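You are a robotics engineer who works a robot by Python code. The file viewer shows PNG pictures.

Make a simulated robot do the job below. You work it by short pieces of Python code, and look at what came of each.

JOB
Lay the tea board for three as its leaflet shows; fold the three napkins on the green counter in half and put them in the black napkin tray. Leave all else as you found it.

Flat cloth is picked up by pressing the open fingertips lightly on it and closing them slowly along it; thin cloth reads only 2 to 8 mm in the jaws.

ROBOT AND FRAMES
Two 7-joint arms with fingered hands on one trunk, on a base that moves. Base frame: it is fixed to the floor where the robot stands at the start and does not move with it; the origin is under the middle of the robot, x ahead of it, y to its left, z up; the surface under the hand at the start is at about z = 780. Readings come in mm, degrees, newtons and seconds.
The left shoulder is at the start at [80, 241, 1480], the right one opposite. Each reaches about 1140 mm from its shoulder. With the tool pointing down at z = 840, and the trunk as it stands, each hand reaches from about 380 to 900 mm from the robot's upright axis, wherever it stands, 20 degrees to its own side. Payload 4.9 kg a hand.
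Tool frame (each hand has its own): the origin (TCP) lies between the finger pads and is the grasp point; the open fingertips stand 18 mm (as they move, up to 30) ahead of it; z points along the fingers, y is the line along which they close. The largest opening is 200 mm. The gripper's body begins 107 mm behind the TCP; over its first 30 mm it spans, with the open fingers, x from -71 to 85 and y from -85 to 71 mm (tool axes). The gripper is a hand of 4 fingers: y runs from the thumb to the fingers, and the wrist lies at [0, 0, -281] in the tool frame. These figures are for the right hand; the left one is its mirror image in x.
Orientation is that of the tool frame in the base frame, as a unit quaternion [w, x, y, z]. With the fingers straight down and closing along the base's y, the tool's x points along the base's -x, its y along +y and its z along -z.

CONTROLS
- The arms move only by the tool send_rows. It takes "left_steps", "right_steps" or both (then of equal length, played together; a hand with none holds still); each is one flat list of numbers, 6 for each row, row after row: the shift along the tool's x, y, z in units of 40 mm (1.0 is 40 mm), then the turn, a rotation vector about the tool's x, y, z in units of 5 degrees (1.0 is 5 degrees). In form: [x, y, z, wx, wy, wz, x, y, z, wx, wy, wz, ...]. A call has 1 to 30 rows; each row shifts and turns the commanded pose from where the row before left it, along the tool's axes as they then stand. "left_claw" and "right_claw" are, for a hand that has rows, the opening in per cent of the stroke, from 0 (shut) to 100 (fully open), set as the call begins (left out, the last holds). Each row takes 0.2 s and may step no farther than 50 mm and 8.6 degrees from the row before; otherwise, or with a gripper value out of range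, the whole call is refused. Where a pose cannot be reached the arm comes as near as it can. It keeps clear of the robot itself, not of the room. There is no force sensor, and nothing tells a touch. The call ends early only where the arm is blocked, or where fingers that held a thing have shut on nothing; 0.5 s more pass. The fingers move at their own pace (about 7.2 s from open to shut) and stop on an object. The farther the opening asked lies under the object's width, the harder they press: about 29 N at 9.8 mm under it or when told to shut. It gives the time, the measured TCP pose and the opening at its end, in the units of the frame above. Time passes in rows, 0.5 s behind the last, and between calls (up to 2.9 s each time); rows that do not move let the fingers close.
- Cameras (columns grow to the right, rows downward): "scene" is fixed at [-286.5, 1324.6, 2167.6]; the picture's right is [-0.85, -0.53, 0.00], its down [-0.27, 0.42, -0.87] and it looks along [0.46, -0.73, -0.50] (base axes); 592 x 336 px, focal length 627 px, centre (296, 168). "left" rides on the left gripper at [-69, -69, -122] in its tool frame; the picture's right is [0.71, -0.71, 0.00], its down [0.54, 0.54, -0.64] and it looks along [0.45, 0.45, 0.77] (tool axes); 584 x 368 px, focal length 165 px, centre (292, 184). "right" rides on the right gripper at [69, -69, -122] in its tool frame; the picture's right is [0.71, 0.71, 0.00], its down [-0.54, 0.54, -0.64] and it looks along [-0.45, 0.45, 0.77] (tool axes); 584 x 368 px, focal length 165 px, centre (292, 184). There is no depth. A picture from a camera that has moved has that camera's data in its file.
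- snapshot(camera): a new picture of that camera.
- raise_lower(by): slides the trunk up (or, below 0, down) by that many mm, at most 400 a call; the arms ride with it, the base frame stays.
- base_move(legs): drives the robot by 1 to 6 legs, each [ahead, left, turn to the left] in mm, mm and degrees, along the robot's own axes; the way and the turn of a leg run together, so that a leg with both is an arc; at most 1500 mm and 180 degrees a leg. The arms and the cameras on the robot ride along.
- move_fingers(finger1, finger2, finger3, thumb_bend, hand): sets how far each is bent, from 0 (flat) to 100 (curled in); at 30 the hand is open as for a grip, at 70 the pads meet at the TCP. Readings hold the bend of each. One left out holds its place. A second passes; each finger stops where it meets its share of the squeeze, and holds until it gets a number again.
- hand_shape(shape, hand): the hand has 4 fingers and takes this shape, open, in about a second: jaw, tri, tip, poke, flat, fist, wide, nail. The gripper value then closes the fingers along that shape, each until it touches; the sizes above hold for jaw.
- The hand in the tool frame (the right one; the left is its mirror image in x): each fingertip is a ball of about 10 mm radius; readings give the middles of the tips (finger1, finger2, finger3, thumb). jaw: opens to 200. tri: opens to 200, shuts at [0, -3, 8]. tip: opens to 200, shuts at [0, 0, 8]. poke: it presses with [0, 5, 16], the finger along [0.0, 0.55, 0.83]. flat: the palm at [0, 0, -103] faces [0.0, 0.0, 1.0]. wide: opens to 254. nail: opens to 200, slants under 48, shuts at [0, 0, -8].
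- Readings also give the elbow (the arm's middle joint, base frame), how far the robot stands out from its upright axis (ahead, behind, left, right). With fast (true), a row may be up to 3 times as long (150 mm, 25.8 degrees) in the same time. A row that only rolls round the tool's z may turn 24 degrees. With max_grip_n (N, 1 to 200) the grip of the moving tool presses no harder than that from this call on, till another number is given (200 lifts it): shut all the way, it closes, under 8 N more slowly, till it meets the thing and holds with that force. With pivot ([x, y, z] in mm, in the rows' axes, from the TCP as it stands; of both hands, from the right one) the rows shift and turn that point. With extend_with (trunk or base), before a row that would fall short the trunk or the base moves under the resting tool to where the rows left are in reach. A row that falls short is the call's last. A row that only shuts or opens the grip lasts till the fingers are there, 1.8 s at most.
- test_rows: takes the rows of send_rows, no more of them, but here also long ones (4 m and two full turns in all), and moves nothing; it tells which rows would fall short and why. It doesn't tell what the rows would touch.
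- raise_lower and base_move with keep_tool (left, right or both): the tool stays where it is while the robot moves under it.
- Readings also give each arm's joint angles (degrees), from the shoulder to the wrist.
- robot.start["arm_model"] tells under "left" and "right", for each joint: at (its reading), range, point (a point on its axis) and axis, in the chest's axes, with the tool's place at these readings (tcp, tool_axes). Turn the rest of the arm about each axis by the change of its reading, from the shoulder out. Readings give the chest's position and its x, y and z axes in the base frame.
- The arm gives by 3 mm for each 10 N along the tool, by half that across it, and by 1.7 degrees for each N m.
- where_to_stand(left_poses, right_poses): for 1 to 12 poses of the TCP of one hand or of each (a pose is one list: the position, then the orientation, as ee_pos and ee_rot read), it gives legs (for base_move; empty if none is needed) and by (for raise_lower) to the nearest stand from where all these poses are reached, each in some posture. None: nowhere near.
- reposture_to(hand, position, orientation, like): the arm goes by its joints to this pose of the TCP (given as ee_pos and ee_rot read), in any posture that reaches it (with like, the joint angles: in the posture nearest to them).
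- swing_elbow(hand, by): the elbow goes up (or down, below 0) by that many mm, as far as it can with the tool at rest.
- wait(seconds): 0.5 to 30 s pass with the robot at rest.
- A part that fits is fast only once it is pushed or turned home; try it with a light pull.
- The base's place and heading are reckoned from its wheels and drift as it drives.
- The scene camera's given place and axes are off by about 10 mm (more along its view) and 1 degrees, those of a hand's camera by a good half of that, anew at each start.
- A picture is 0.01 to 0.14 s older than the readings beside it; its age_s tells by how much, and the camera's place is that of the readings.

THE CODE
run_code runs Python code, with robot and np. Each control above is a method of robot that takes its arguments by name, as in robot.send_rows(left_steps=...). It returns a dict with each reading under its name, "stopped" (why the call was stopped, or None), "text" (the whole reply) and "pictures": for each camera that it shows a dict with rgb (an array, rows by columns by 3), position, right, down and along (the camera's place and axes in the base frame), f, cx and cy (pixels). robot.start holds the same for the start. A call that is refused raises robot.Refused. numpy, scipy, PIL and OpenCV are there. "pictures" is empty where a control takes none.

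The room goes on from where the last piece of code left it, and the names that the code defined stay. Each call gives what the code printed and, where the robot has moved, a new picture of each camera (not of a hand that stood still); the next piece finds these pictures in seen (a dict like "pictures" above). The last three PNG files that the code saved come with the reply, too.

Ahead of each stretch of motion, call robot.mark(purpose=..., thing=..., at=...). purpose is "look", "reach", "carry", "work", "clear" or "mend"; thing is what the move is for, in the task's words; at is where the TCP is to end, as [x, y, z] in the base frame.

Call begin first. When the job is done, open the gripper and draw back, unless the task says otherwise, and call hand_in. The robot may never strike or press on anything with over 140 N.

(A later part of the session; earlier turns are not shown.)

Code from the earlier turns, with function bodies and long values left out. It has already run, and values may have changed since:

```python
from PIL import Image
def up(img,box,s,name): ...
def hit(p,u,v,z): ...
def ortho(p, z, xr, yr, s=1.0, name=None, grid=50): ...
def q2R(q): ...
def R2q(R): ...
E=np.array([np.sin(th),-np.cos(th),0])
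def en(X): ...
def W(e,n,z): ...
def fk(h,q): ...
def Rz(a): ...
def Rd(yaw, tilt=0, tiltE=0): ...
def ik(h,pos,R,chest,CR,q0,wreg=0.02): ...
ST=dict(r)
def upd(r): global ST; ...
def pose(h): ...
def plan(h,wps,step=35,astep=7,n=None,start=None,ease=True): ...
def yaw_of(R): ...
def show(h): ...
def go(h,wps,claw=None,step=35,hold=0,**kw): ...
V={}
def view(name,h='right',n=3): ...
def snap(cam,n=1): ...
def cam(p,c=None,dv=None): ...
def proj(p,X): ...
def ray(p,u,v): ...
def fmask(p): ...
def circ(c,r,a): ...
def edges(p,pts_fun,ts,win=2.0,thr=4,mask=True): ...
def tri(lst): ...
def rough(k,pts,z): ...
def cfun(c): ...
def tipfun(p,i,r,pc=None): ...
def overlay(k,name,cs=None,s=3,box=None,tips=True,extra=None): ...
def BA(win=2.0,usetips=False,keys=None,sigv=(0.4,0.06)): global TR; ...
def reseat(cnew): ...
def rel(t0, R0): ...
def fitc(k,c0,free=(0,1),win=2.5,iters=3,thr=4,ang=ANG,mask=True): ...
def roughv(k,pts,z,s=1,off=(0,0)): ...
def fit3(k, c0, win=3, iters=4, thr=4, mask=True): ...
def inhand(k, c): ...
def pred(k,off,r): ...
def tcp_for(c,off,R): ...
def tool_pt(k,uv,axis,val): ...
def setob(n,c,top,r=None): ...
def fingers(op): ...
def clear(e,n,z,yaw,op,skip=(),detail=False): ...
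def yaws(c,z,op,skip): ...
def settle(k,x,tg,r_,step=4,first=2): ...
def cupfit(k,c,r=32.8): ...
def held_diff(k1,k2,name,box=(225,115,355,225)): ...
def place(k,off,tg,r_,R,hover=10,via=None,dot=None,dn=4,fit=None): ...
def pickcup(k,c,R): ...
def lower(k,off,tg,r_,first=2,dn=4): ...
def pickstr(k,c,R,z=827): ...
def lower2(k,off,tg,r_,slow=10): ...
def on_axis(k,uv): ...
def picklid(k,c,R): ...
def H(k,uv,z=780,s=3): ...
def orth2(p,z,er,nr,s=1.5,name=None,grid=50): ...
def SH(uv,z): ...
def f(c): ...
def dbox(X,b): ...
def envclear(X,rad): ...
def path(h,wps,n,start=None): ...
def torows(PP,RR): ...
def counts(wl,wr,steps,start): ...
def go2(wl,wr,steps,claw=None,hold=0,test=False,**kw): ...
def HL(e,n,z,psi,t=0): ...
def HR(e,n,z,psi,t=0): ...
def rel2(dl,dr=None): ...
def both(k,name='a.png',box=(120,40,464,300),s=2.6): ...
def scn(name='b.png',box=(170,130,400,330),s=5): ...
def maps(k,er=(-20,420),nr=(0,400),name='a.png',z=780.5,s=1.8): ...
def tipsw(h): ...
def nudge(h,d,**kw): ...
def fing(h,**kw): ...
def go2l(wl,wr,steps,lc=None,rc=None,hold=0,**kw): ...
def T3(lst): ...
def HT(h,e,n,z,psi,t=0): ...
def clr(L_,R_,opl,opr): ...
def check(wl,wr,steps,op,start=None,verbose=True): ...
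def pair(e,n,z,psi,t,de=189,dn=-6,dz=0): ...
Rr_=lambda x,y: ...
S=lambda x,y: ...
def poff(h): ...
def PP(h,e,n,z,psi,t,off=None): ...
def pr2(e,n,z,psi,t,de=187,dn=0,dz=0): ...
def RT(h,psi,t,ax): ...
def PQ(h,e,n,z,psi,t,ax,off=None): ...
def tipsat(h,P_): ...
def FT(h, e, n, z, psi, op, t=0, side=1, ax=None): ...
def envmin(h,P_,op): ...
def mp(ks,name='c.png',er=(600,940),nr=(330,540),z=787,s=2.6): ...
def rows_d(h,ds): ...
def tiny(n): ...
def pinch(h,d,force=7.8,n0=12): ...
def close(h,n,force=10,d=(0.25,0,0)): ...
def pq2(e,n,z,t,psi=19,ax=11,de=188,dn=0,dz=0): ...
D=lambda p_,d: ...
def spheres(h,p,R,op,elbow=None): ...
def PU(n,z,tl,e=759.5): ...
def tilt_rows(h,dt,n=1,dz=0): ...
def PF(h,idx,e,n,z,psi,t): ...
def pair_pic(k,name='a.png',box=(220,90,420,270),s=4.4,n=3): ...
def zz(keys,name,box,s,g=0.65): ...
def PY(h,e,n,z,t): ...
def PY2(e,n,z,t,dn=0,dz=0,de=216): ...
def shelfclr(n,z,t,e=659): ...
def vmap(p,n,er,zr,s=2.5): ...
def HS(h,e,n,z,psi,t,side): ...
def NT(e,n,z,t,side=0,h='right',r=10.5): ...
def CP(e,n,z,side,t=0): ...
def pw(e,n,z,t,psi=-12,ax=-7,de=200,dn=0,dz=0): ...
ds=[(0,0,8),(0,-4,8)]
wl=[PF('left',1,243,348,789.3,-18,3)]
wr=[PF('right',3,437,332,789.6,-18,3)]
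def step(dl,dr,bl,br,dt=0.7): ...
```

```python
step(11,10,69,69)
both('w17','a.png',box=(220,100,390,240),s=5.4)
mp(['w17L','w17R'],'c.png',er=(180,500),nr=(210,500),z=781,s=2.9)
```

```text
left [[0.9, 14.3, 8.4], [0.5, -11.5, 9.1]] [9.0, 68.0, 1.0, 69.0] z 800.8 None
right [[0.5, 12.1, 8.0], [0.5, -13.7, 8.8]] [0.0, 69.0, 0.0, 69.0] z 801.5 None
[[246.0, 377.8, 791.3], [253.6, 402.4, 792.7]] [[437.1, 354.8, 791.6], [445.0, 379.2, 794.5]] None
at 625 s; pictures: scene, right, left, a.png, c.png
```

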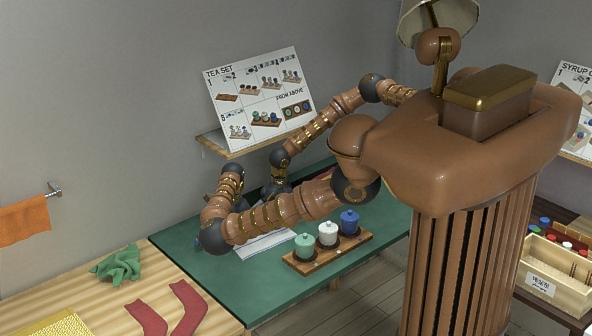

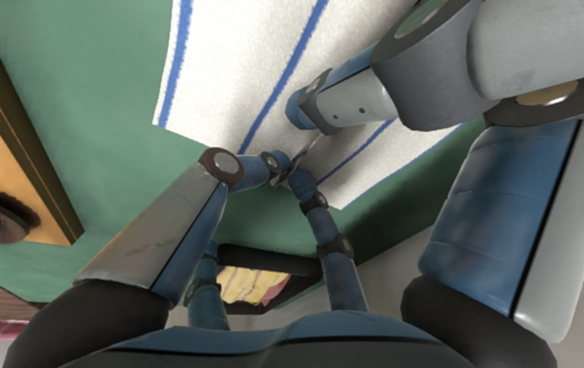

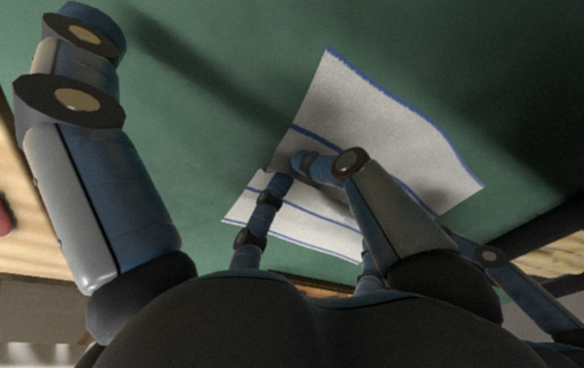

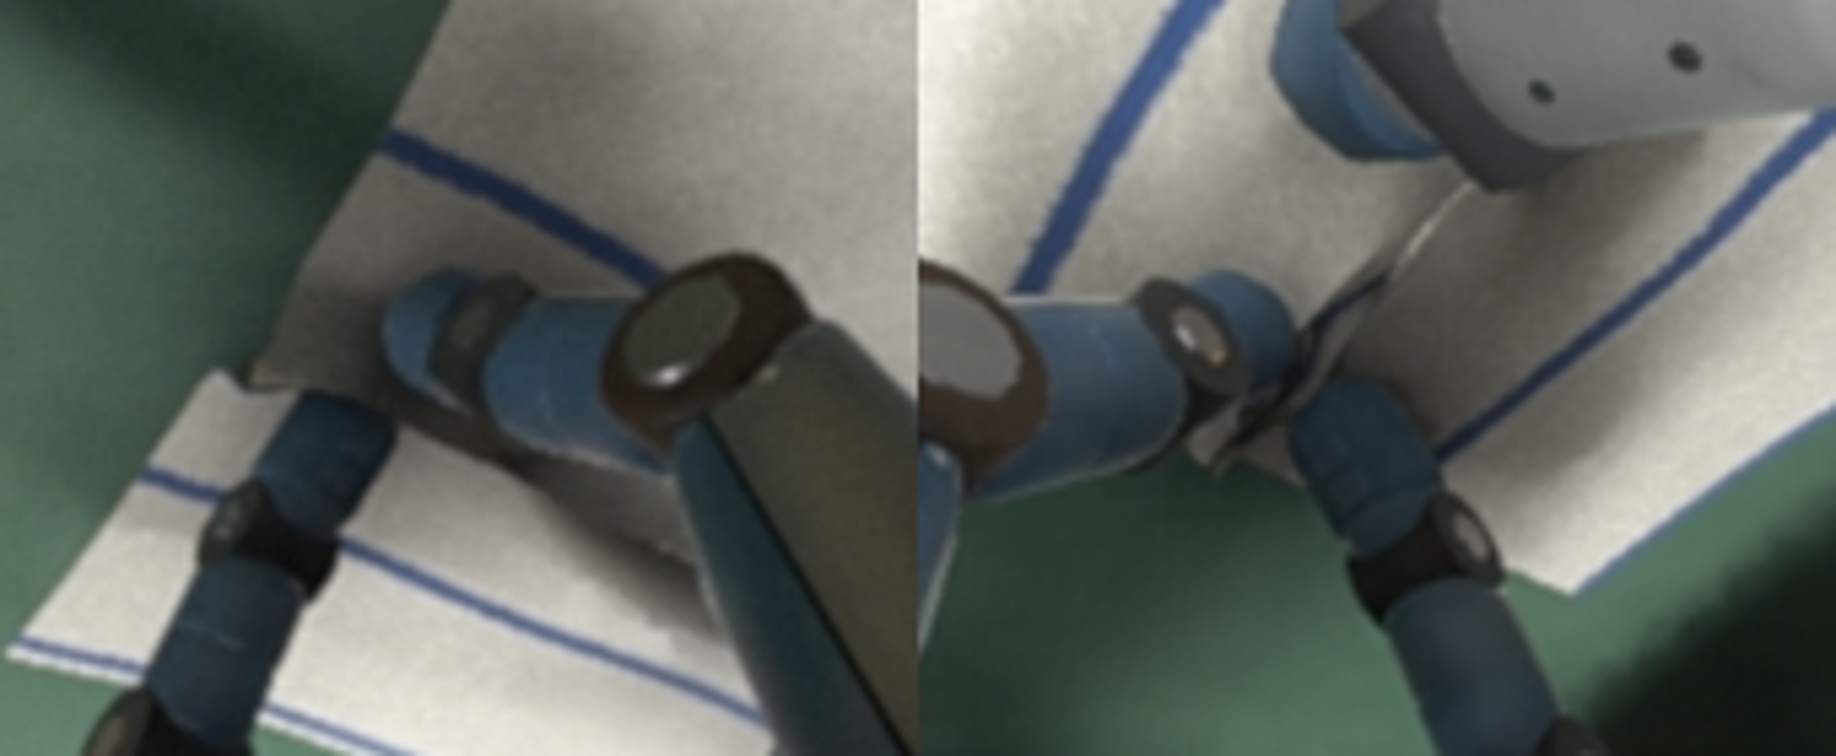

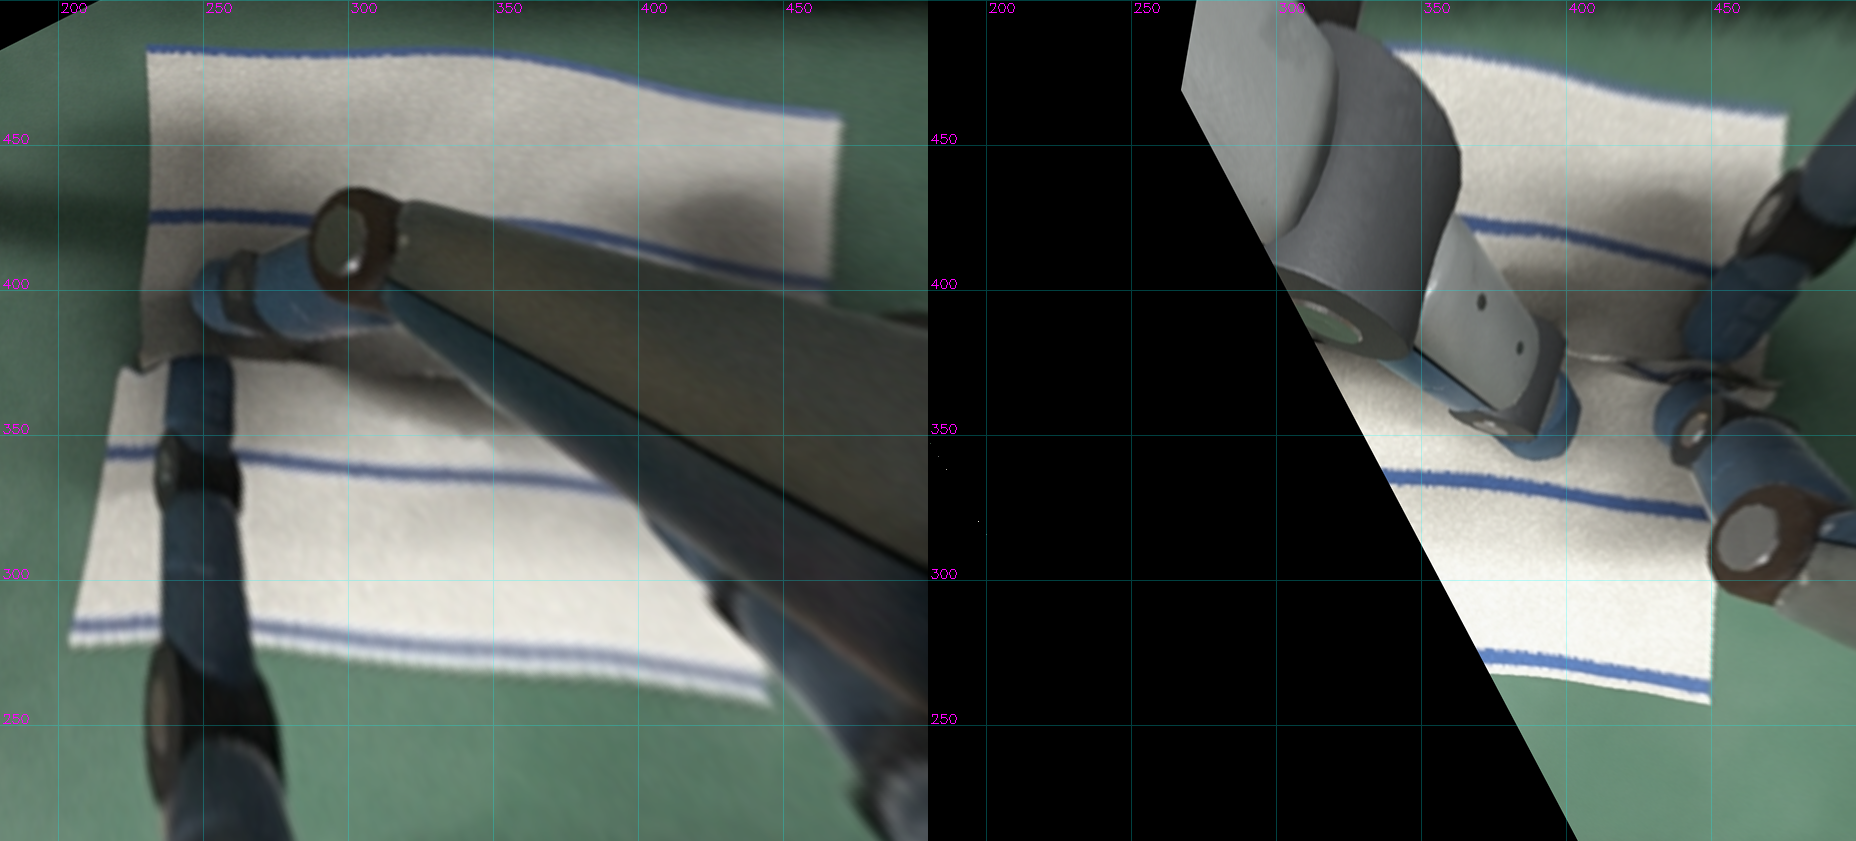

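```python
upd(robot.send_rows(left_steps=rows_d('left',[(0,0,0.3)]),right_steps=rows_d('right',[(0,0,0.3)]),max_grip_n=10))
fing('left',thumb_bend=72); fing('right',finger2=72)
upd(robot.send_rows(left_steps=rows_d('left',[(0,0,2.5)]),right_steps=rows_d('right',[(0,0,2.5)])))
fing('left',thumb_bend=73,finger2=72); fing('right',finger2=73,thumb_bend=72)
view('w18L','left',2); view('w18R','right',2)
robot.mark(purpose='carry',thing='white napkin',at=[float(x) for x in pw(664,455,826,26)[1][0]])
ds=[(0,-1,3),(0,-2,4),(0,-3,5),(0,-4,6)]
r=upd(robot.send_rows(left_steps=rows_d('left',ds),right_steps=rows_d('right',ds)))
print(r['stopped'],ST['left_fingertips'],ST['right_fingertips'])
view('w19L','left',3); view('w19R','right',3)
zz(['w18L','w19L'],'b.png',(235,110,375,230),6.5,0.7)
zz(['w18R','w19R'],'a.png',(230,70,400,220),5.4,0.9)
```

```text
left [[0.9, 14.3, 8.4], [-0.3, -6.9, 6.2]] [9.0, 68.0, 1.0, 72.0] z 800.8 None
right [[0.4, 5.5, 4.8], [0.5, -13.7, 8.8]] [0.0, 72.0, 0.0, 69.0] z 801.4 None
left [[1.2, 12.4, 7.4], [-0.3, -6.9, 6.2]] [9.0, 69.0, 1.0, 71.0] z 801.2 None
right [[-0.3, 6.9, 5.8], [-0.2, -9.6, 7.9]] [0.0, 71.0, 0.0, 70.0] z 801.7 None
None [[-138.9, -0.3, -9.4], [1.0, 13.0, 9.2], [139.8, 0.6, -10.1], [-0.3, -6.9, 6.2]] [[140.0, -0.2, -10.3], [-0.3, 6.9, 5.8], [-139.6, 0.8, -10.0], [-0.2, -9.6, 7.9]]
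at 633 s; pictures: scene, right, left, b.png, a.png
```

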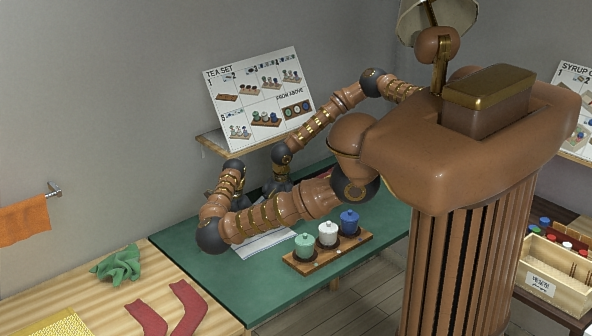

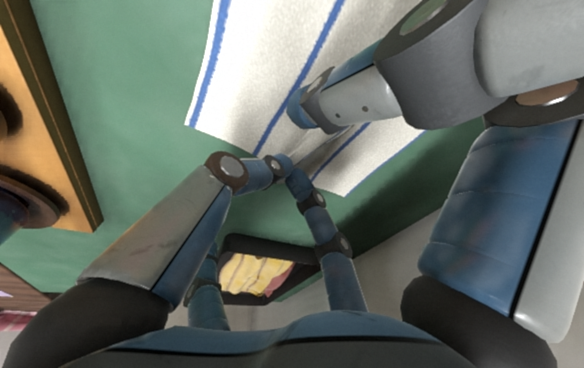

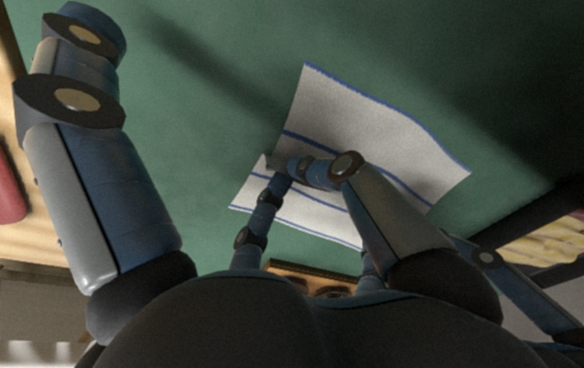

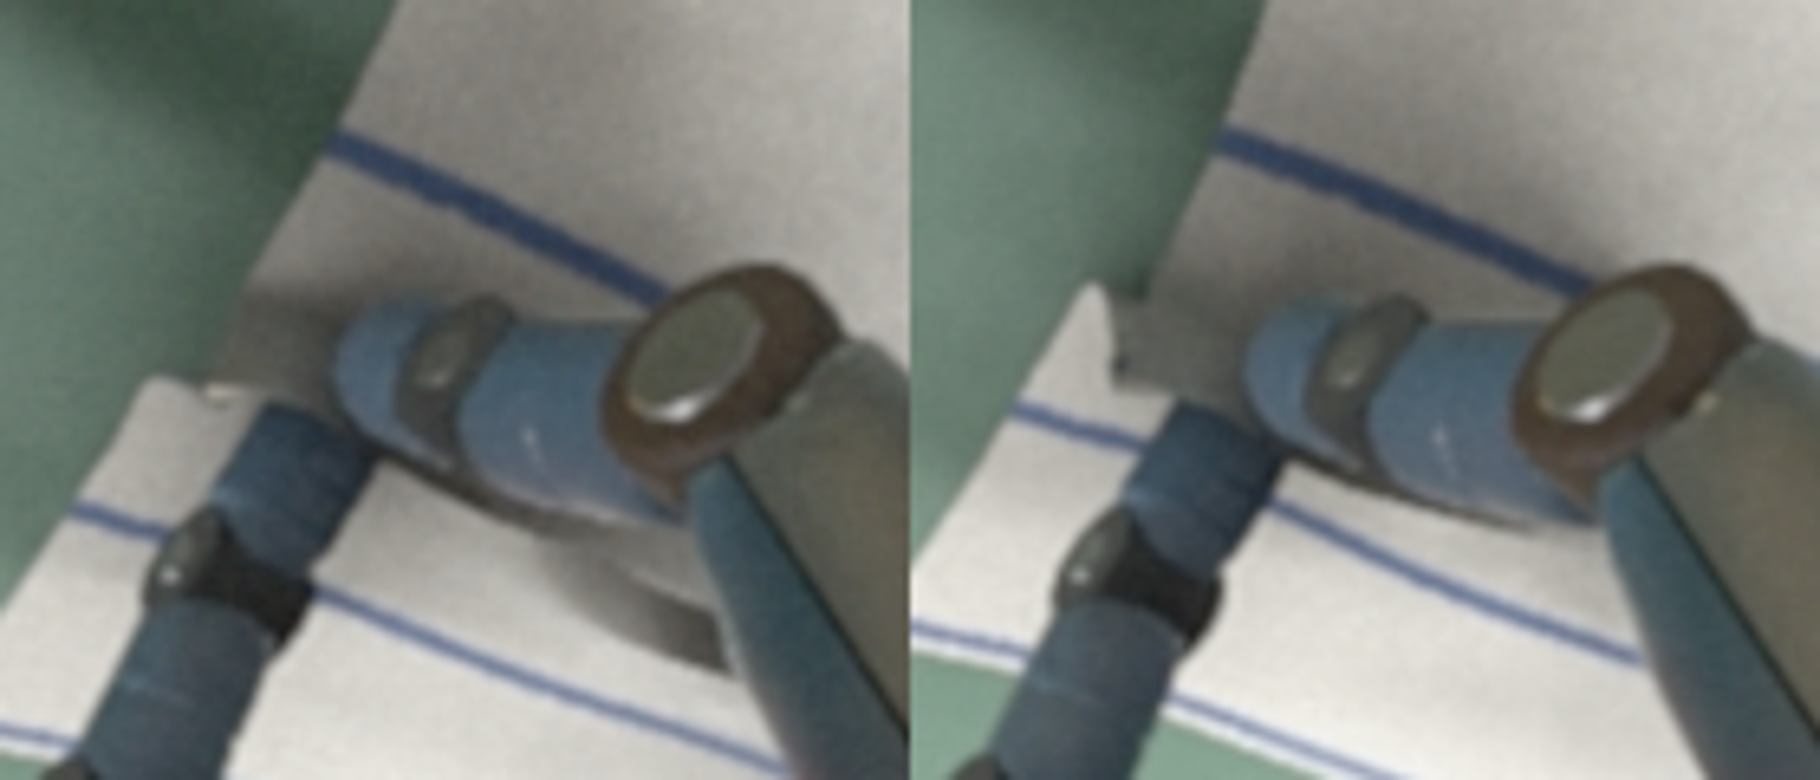

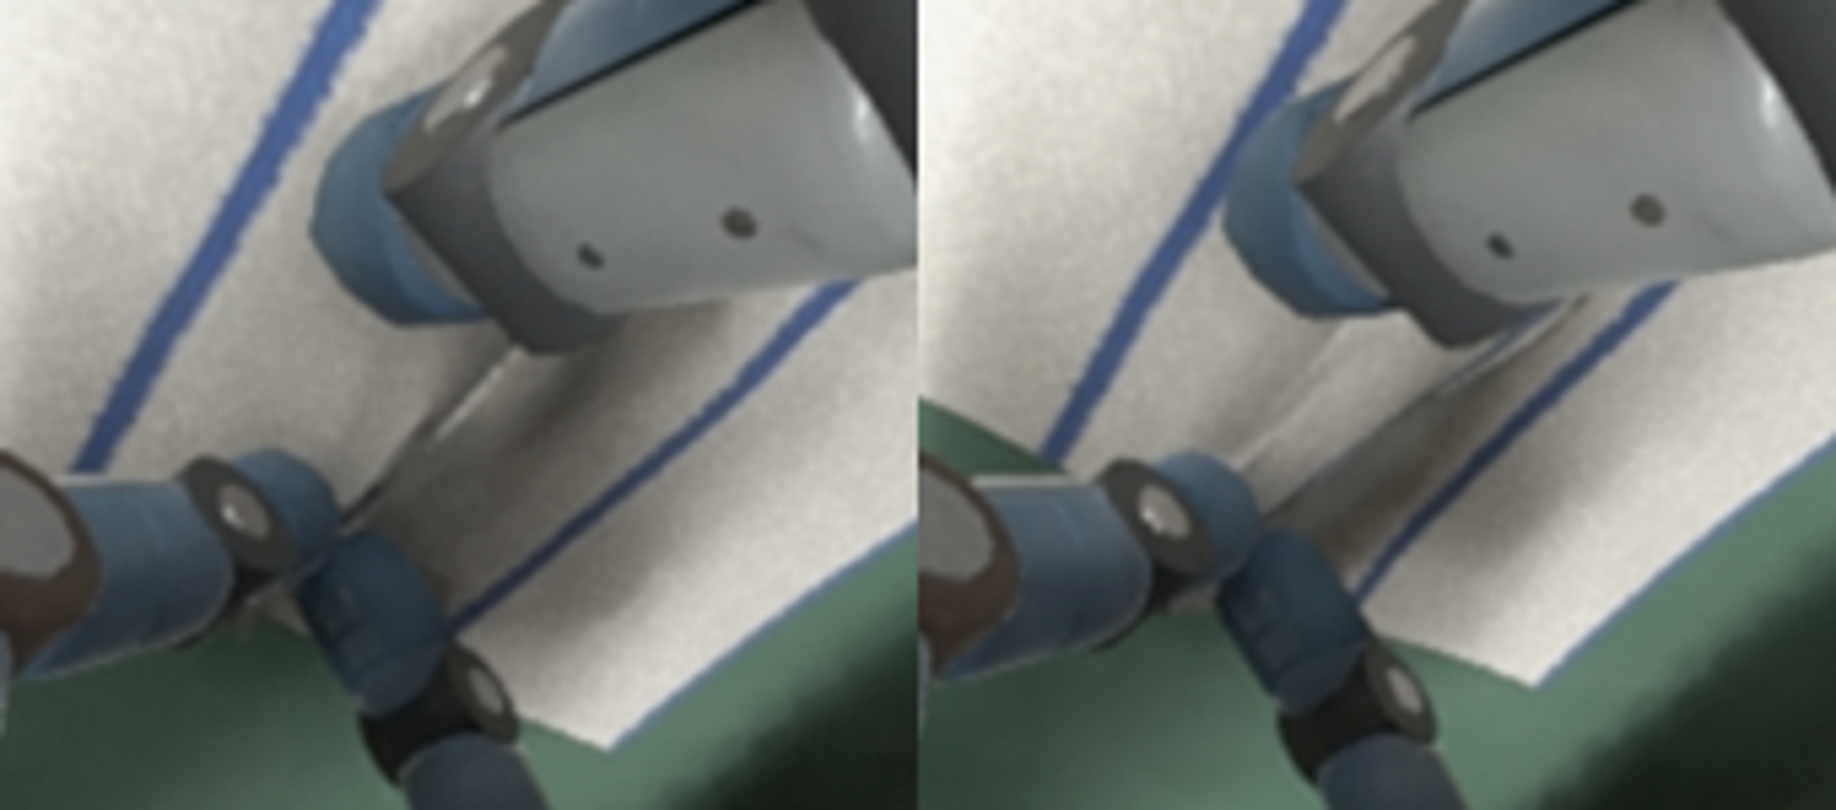

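```python
import inspect
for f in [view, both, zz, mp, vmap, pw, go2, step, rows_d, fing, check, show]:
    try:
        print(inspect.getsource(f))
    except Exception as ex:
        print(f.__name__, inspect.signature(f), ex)
show()
```

```text
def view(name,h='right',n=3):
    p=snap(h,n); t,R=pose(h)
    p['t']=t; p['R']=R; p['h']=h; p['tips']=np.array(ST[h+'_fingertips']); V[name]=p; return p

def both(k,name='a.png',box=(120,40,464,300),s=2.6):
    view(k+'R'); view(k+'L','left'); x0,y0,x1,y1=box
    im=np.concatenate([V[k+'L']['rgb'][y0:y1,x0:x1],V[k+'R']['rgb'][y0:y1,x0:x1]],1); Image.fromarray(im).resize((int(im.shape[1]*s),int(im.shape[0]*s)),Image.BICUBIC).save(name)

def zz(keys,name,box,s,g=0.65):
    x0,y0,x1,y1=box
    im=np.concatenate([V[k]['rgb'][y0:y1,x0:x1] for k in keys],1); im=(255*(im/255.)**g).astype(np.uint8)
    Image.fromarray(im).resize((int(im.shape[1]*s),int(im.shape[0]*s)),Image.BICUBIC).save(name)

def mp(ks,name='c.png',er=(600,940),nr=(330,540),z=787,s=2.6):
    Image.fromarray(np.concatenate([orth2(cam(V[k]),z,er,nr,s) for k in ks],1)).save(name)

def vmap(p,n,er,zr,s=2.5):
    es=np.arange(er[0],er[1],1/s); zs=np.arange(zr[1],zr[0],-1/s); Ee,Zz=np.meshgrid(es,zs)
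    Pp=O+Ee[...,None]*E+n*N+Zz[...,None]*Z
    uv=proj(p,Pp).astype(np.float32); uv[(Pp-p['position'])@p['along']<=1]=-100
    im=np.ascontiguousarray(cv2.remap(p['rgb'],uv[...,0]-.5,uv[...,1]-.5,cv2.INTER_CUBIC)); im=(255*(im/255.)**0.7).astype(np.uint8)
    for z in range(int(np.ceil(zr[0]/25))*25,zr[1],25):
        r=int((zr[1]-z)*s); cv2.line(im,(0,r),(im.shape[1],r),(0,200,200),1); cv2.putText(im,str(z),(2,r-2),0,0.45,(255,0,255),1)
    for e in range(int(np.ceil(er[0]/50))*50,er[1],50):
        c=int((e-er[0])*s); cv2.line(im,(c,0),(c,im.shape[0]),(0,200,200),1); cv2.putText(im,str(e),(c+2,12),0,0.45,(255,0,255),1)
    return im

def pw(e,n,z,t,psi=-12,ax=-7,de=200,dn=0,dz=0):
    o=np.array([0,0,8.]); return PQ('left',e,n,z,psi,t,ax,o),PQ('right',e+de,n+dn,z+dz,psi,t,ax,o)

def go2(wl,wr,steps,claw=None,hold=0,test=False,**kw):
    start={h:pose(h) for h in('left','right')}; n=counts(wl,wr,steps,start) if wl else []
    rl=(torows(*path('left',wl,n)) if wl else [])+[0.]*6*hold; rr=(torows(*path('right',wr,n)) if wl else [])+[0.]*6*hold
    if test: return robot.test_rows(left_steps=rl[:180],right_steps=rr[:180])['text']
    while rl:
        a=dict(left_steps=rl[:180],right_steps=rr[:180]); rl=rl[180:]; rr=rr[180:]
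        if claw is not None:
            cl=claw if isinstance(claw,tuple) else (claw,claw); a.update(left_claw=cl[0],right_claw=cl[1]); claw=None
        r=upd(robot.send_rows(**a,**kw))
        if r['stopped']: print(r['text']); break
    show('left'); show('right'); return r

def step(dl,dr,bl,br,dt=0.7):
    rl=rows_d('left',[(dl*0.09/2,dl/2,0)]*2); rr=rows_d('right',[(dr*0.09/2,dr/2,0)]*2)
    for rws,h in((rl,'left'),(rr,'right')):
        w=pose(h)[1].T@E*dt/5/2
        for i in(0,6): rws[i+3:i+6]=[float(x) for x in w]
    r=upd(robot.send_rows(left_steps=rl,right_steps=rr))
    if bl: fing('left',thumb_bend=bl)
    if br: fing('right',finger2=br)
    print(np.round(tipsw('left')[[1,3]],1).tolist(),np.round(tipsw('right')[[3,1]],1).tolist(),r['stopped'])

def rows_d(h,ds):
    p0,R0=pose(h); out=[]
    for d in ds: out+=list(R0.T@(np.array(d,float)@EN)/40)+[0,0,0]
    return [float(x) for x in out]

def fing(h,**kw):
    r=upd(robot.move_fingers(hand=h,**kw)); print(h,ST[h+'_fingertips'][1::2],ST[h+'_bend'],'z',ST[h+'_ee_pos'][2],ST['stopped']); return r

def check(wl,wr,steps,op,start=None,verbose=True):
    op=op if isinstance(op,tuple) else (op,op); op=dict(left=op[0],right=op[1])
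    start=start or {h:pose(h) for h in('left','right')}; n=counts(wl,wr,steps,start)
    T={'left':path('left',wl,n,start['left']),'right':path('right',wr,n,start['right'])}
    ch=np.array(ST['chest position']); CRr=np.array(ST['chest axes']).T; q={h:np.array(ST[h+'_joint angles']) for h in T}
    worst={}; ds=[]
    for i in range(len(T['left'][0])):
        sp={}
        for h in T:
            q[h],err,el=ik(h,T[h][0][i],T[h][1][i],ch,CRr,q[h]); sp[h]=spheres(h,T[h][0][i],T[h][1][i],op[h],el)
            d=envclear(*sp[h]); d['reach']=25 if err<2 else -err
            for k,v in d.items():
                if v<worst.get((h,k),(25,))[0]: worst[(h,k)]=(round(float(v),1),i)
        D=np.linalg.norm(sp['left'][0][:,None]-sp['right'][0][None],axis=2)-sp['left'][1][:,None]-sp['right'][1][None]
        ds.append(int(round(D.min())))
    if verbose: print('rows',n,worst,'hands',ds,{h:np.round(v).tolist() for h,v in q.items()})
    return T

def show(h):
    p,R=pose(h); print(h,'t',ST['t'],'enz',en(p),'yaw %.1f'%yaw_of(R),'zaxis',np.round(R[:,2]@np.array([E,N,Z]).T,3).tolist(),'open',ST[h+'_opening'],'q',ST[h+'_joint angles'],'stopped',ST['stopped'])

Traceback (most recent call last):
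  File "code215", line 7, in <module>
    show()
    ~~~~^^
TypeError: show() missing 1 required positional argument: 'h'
at 633 s; pictures: none, as the robot has not moved
```

```python
show('left'); show('right')
print(tipsw('left'),tipsw('right'))
both('w20',name='a.png',box=(120,40,464,368),s=2.4)
zz(['w20L','w20R'],'b.png',(220,130,364,260),6,0.9)
p=snap('scene',3); V['s20']=p
Image.fromarray(p['rgb']).resize((1776,1008),Image.BICUBIC).save('c.png')
```

```text
left t 632.8 enz [249.4 382.9 819.3] yaw 72.0 zaxis [0.015, 0.087, -0.996] open 125.2 q [42.8, 59.8, -91.5, 91.8, 56.3, -85.6, -148.7] stopped None
right t 632.8 enz [442.5 358.5 820.2] yaw -107.9 zaxis [0.015, 0.087, -0.996] open 126.8 q [15.4, 90.4, -123.8, 88.8, 84.9, -55.7, 94.6] stopped None
[[117.3 425.4 830.4]
 [246.5 371.1 809. ]
 [382.  338.2 827.5]
 [251.3 390.1 813.7]] [[309.1 400.4 832.2]
 [445.  365.4 815. ]
 [575.5 315.5 828.5]
 [439.9 350.  811.5]]
at 633 s; pictures: a.png, b.png, c.png
```

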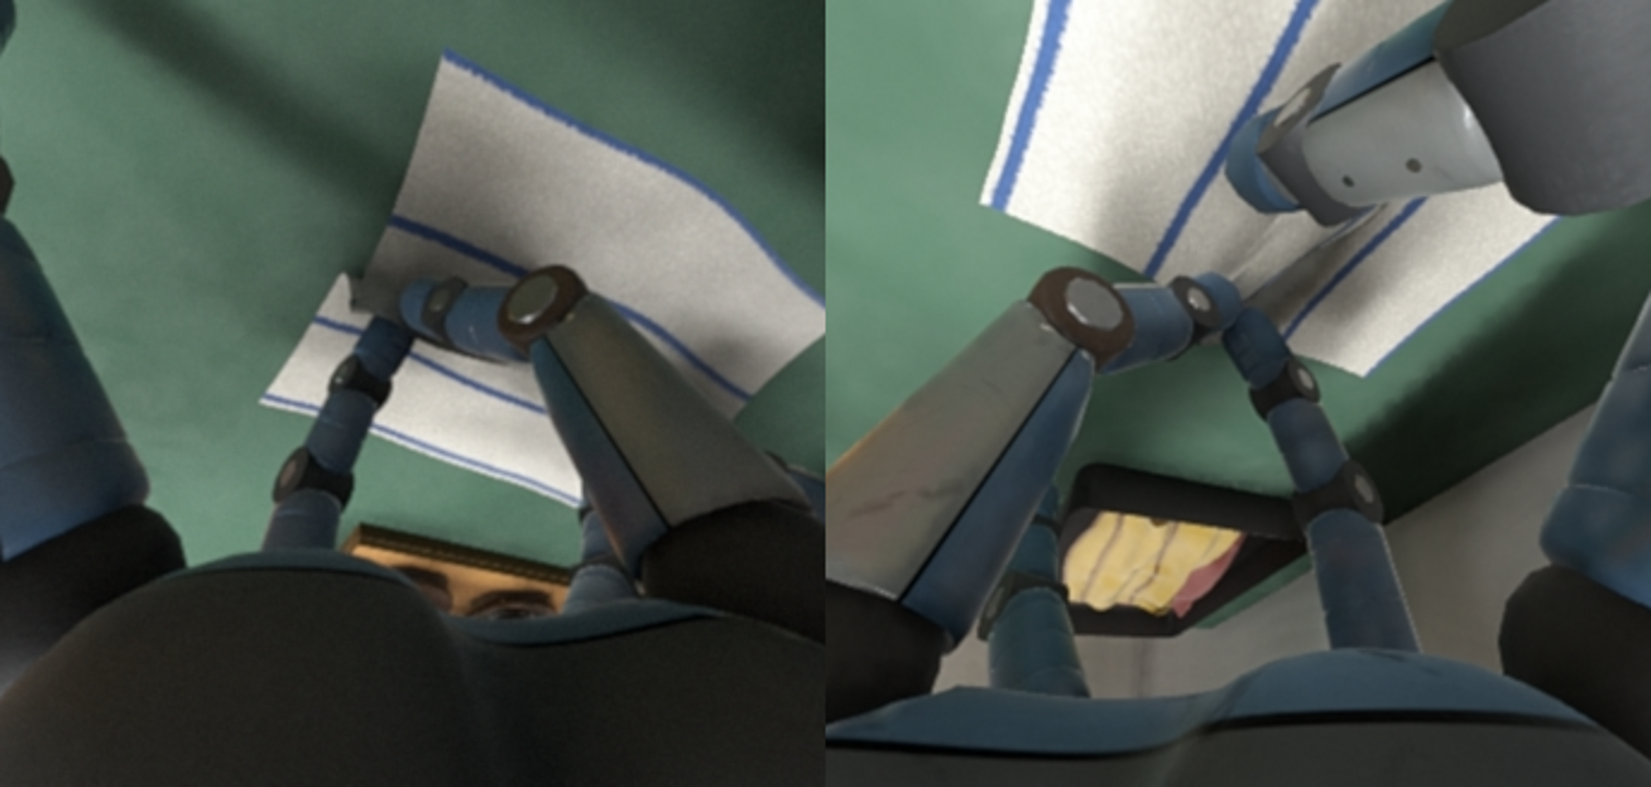

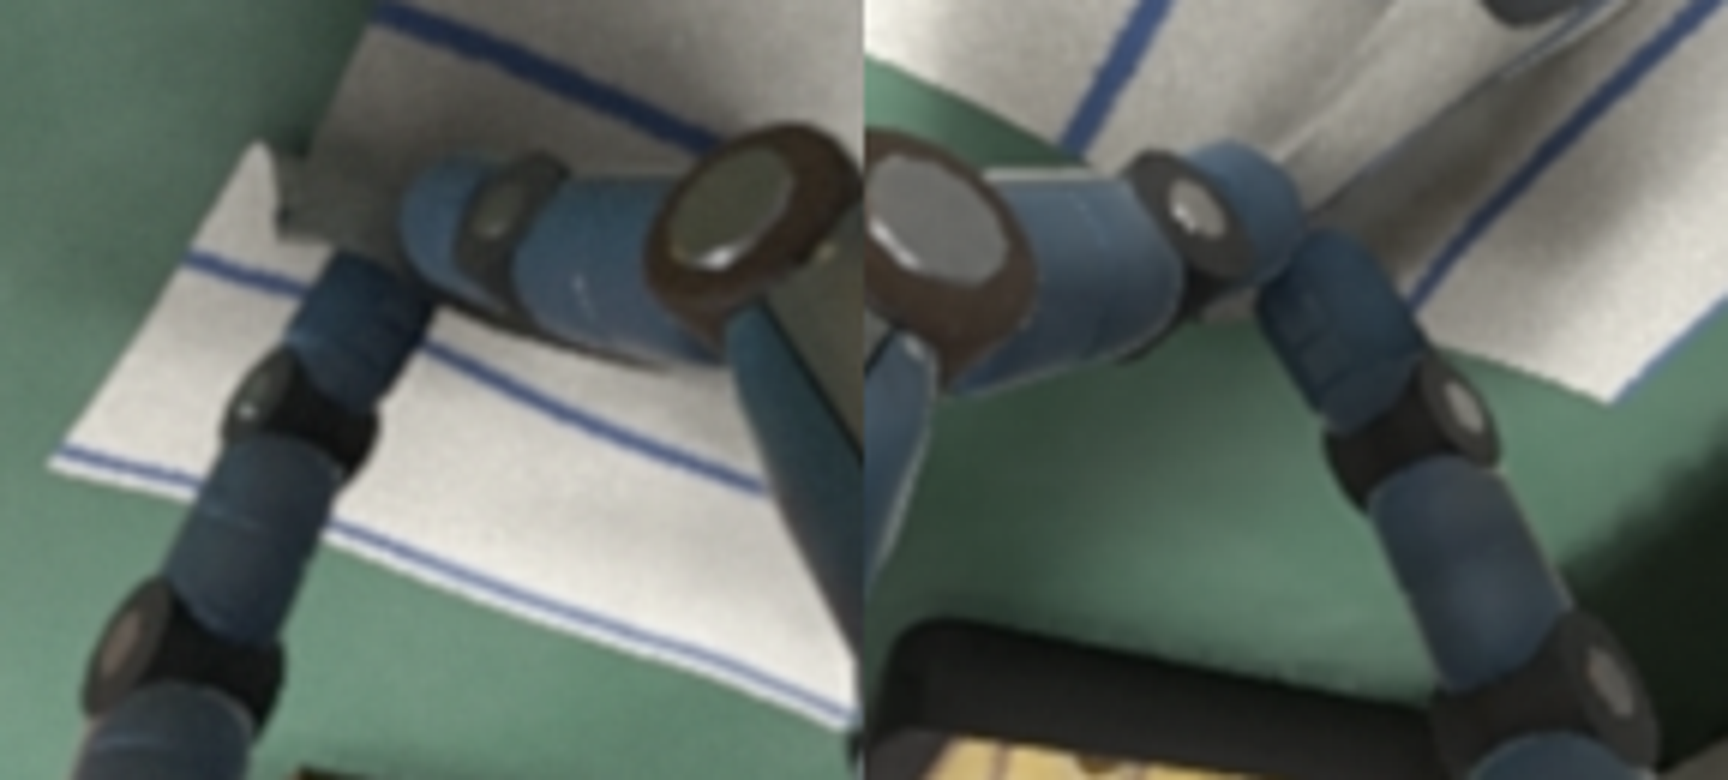

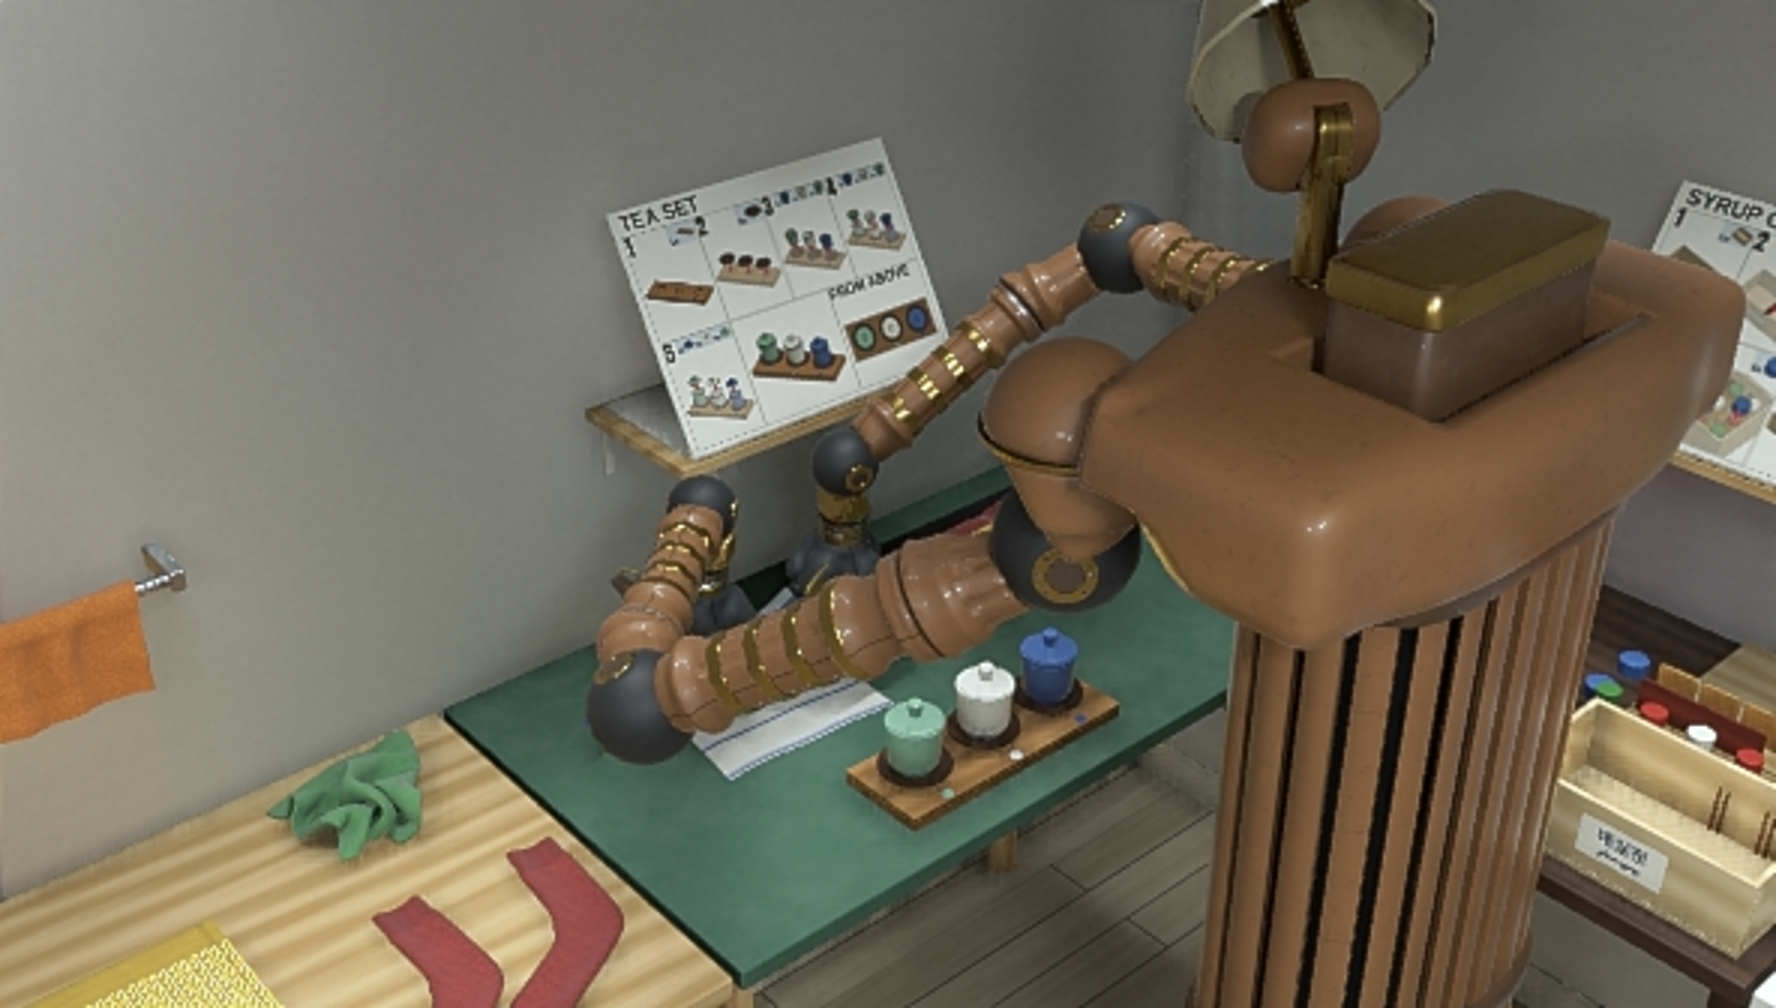

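```python
print([k for k in V if k.startswith('w')][-12:])
mp(['w18L','w20L'],'a.png',er=(170,520),nr=(220,520),z=780,s=2.4)
mp(['w18R','w20R'],'b.png',er=(170,520),nr=(220,520),z=780,s=2.4)
zz(['w18R','w20R'],'c.png',(200,60,440,240),3.6,0.9)
```

```text
['w15R', 'w15L', 'w16R', 'w16L', 'w17R', 'w17L', 'w18L', 'w18R', 'w19L', 'w19R', 'w20R', 'w20L']
at 633 s; pictures: a.png, b.png, c.png
```

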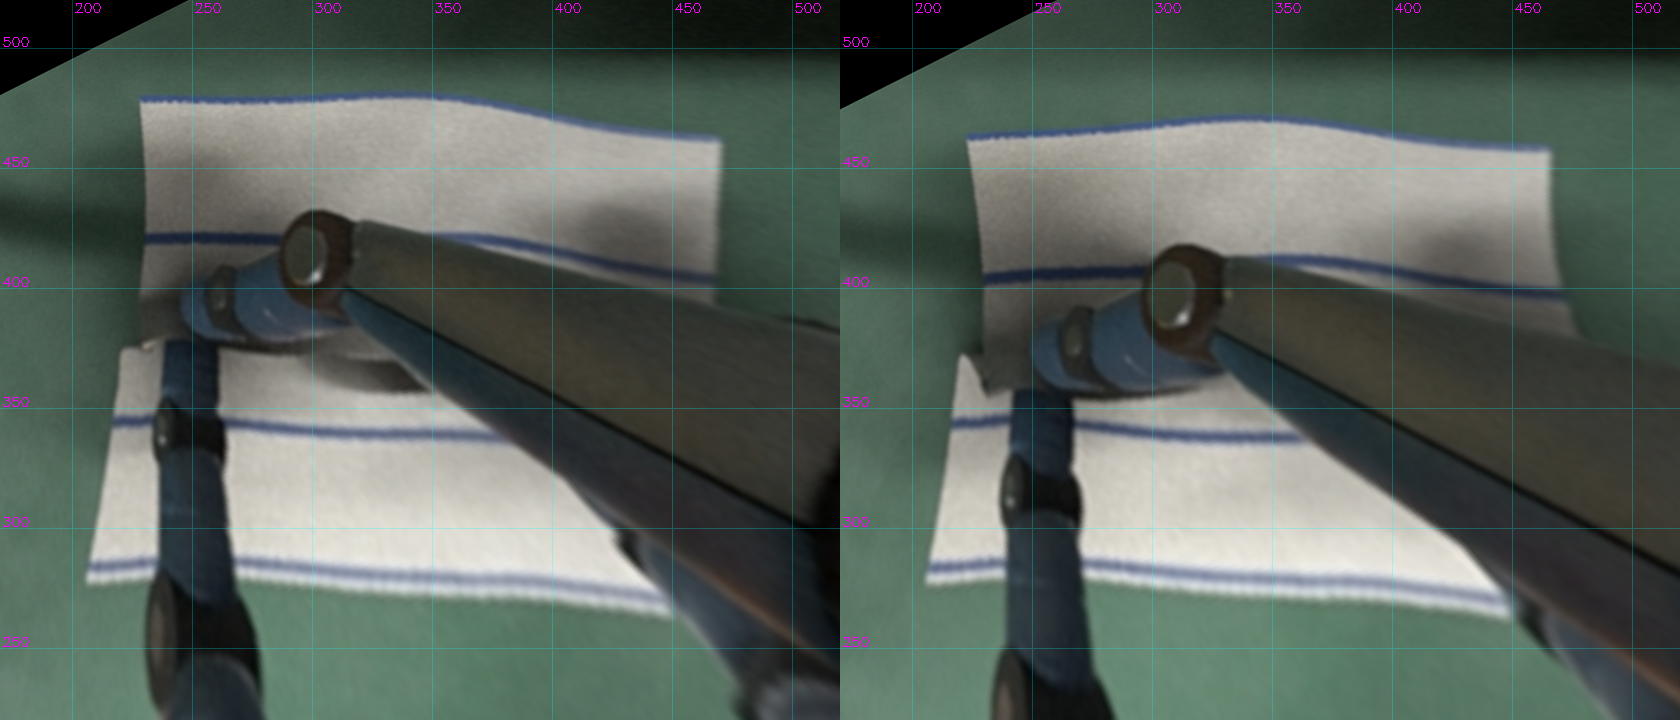

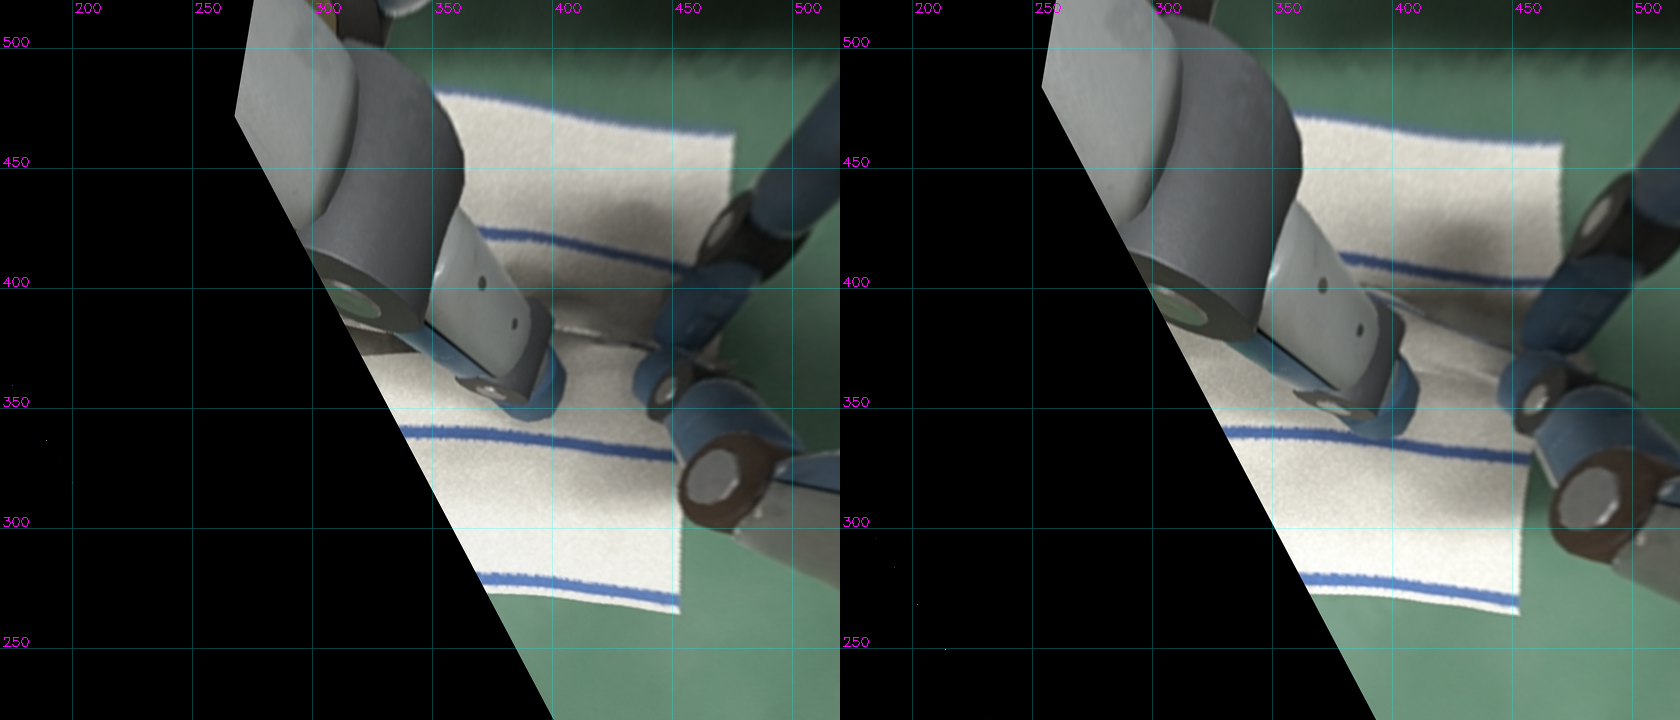

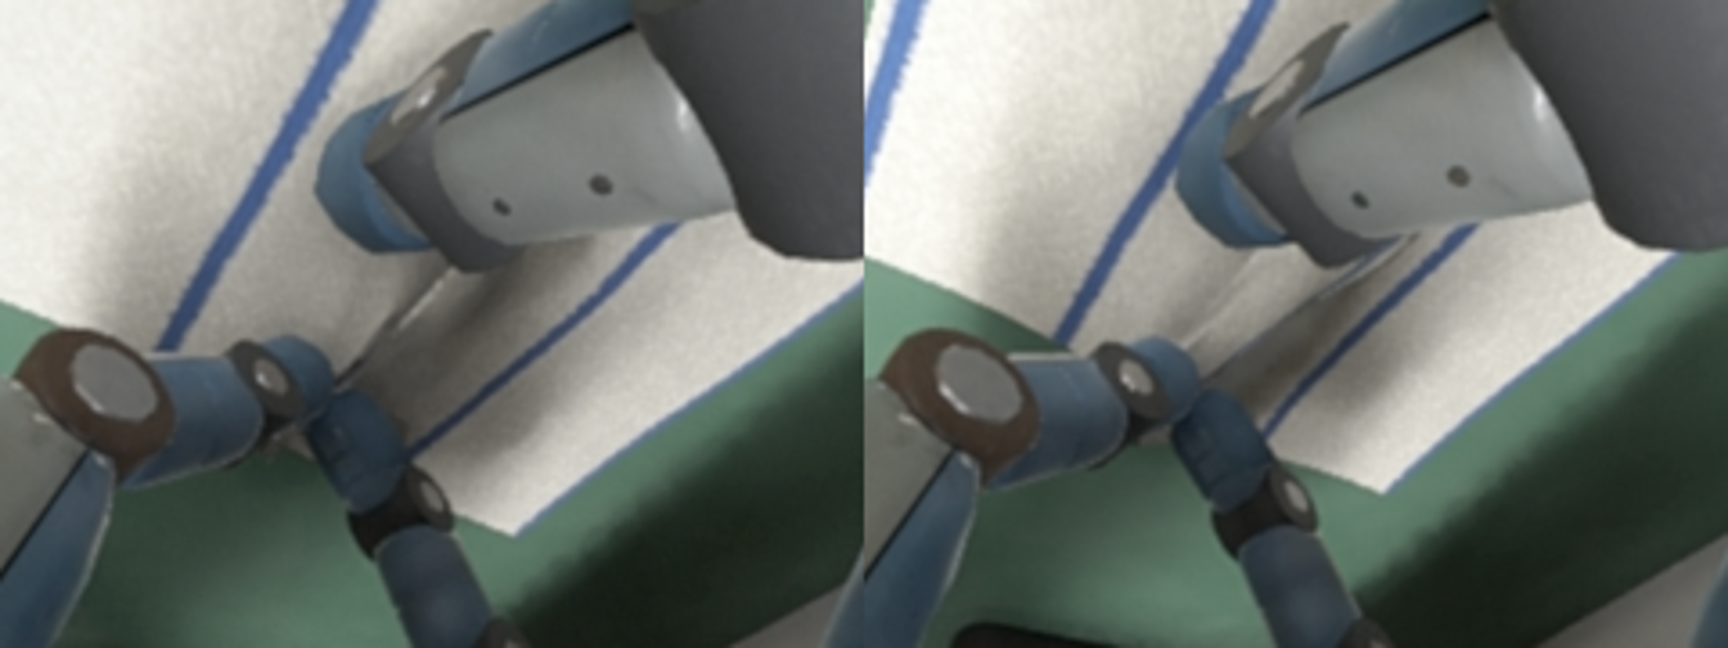

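```python
de=193
P=[pw(246,358,850,4,-18,-10,de,-22,2), pw(250,315,915,10,-16,-9,de,-14), pw(330,305,932,16,-13,-7,de,-3), pw(600,302,930,24,de=de), pw(662,312,918,26,de=de), pw(664,345,892,26,de=de), pw(664,385,864,26,de=de), pw(664,420,840,26,de=de), pw(664,455,826,26,de=de)]
wl=[p[0] for p in P]; wr=[p[1] for p in P]
for h,w in(('left',wl),('right',wr)):
    p,R=pose(h); R1=w[0][1]
    print(h,en(p),en(w[0][0]),np.degrees(np.arccos((np.trace(R.T@R1)-1)/2)))
steps=[8,12,16,20,14,12,12,12,10]
T=check(wl,wr,steps,0)
print(go2(wl[:4],wr[:4],[20,30,30,30],test=True))
```

```text
left [249.4 382.9 819.3] [245.9 357.5 858. ] 1.091069722009977
right [442.5 358.5 820.2] [438.9 335.5 860. ] 1.0950318588598178
rows [6, 7, 6, 14, 5, 4, 5, 4, 4] {('left', 'shelf'): (17.1, 0)} hands [2, 3, 3, 4, 4, 4, 5, 5, 5, 5, 5, 5, 5, 5, 5, 5, 5, 5, 5, 5, 5, 5, 5, 5, 5, 5, 5, 5, 4, 4, 4, 4, 4, 4, 4, 4, 4, 4, 4, 4, 4, 4, 4, 4, 4, 4, 4, 4, 4, 4, 4, 4, 4, 4, 4, 4] {'left': [-9.0, 63.0, -81.0, 59.0, 38.0, -71.0, -120.0], 'right': [45.0, 100.0, -141.0, 91.0, 62.0, -25.0, 84.0]}
every row is in reach
left fingertips at the last pose, as now bent (base frame): [[787.0, -352.0, 951.0], [717.0, -473.0, 923.0], [655.0, -598.0, 941.0], [732.0, -480.0, 934.0]]
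right fingertips at the last pose, as now bent (base frame): [[732.0, -536.0, 951.0], [677.0, -665.0, 934.0], [600.0, -782.0, 940.0], [664.0, -658.0, 925.0]]
at 633 s; pictures: scene
```

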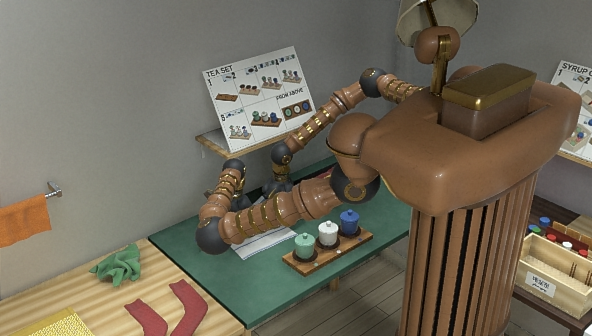

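```python
robot.mark(purpose='carry',thing='white napkin',at=[float(x) for x in wl[0][0]])
r=go2(wl[:1],wr[:1],[8])
both('w21',name='a.png',box=(120,40,464,368),s=2.4)
print(tipsw('left')[[1,3]],tipsw('right')[[1,3]])
```

```text
left t 635.0 enz [246.2 357.2 857.9] yaw 72.0 zaxis [0.011, 0.069, -0.998] open 125.2 q [45.2, 61.5, -90.6, 98.6, 58.6, -90.5, -145.8] stopped None
right t 635.0 enz [438.9 335.2 859.2] yaw -107.9 zaxis [0.012, 0.065, -0.998] open 126.8 q [17.0, 94.2, -121.9, 94.7, 87.1, -57.7, 96.7] stopped None
[[243.2 345.2 847.8]
 [248.1 364.3 852.2]] [[441.4 342.  853.9]
 [436.3 327.6 851.8]]
at 635 s; pictures: scene, right, left, a.png
```

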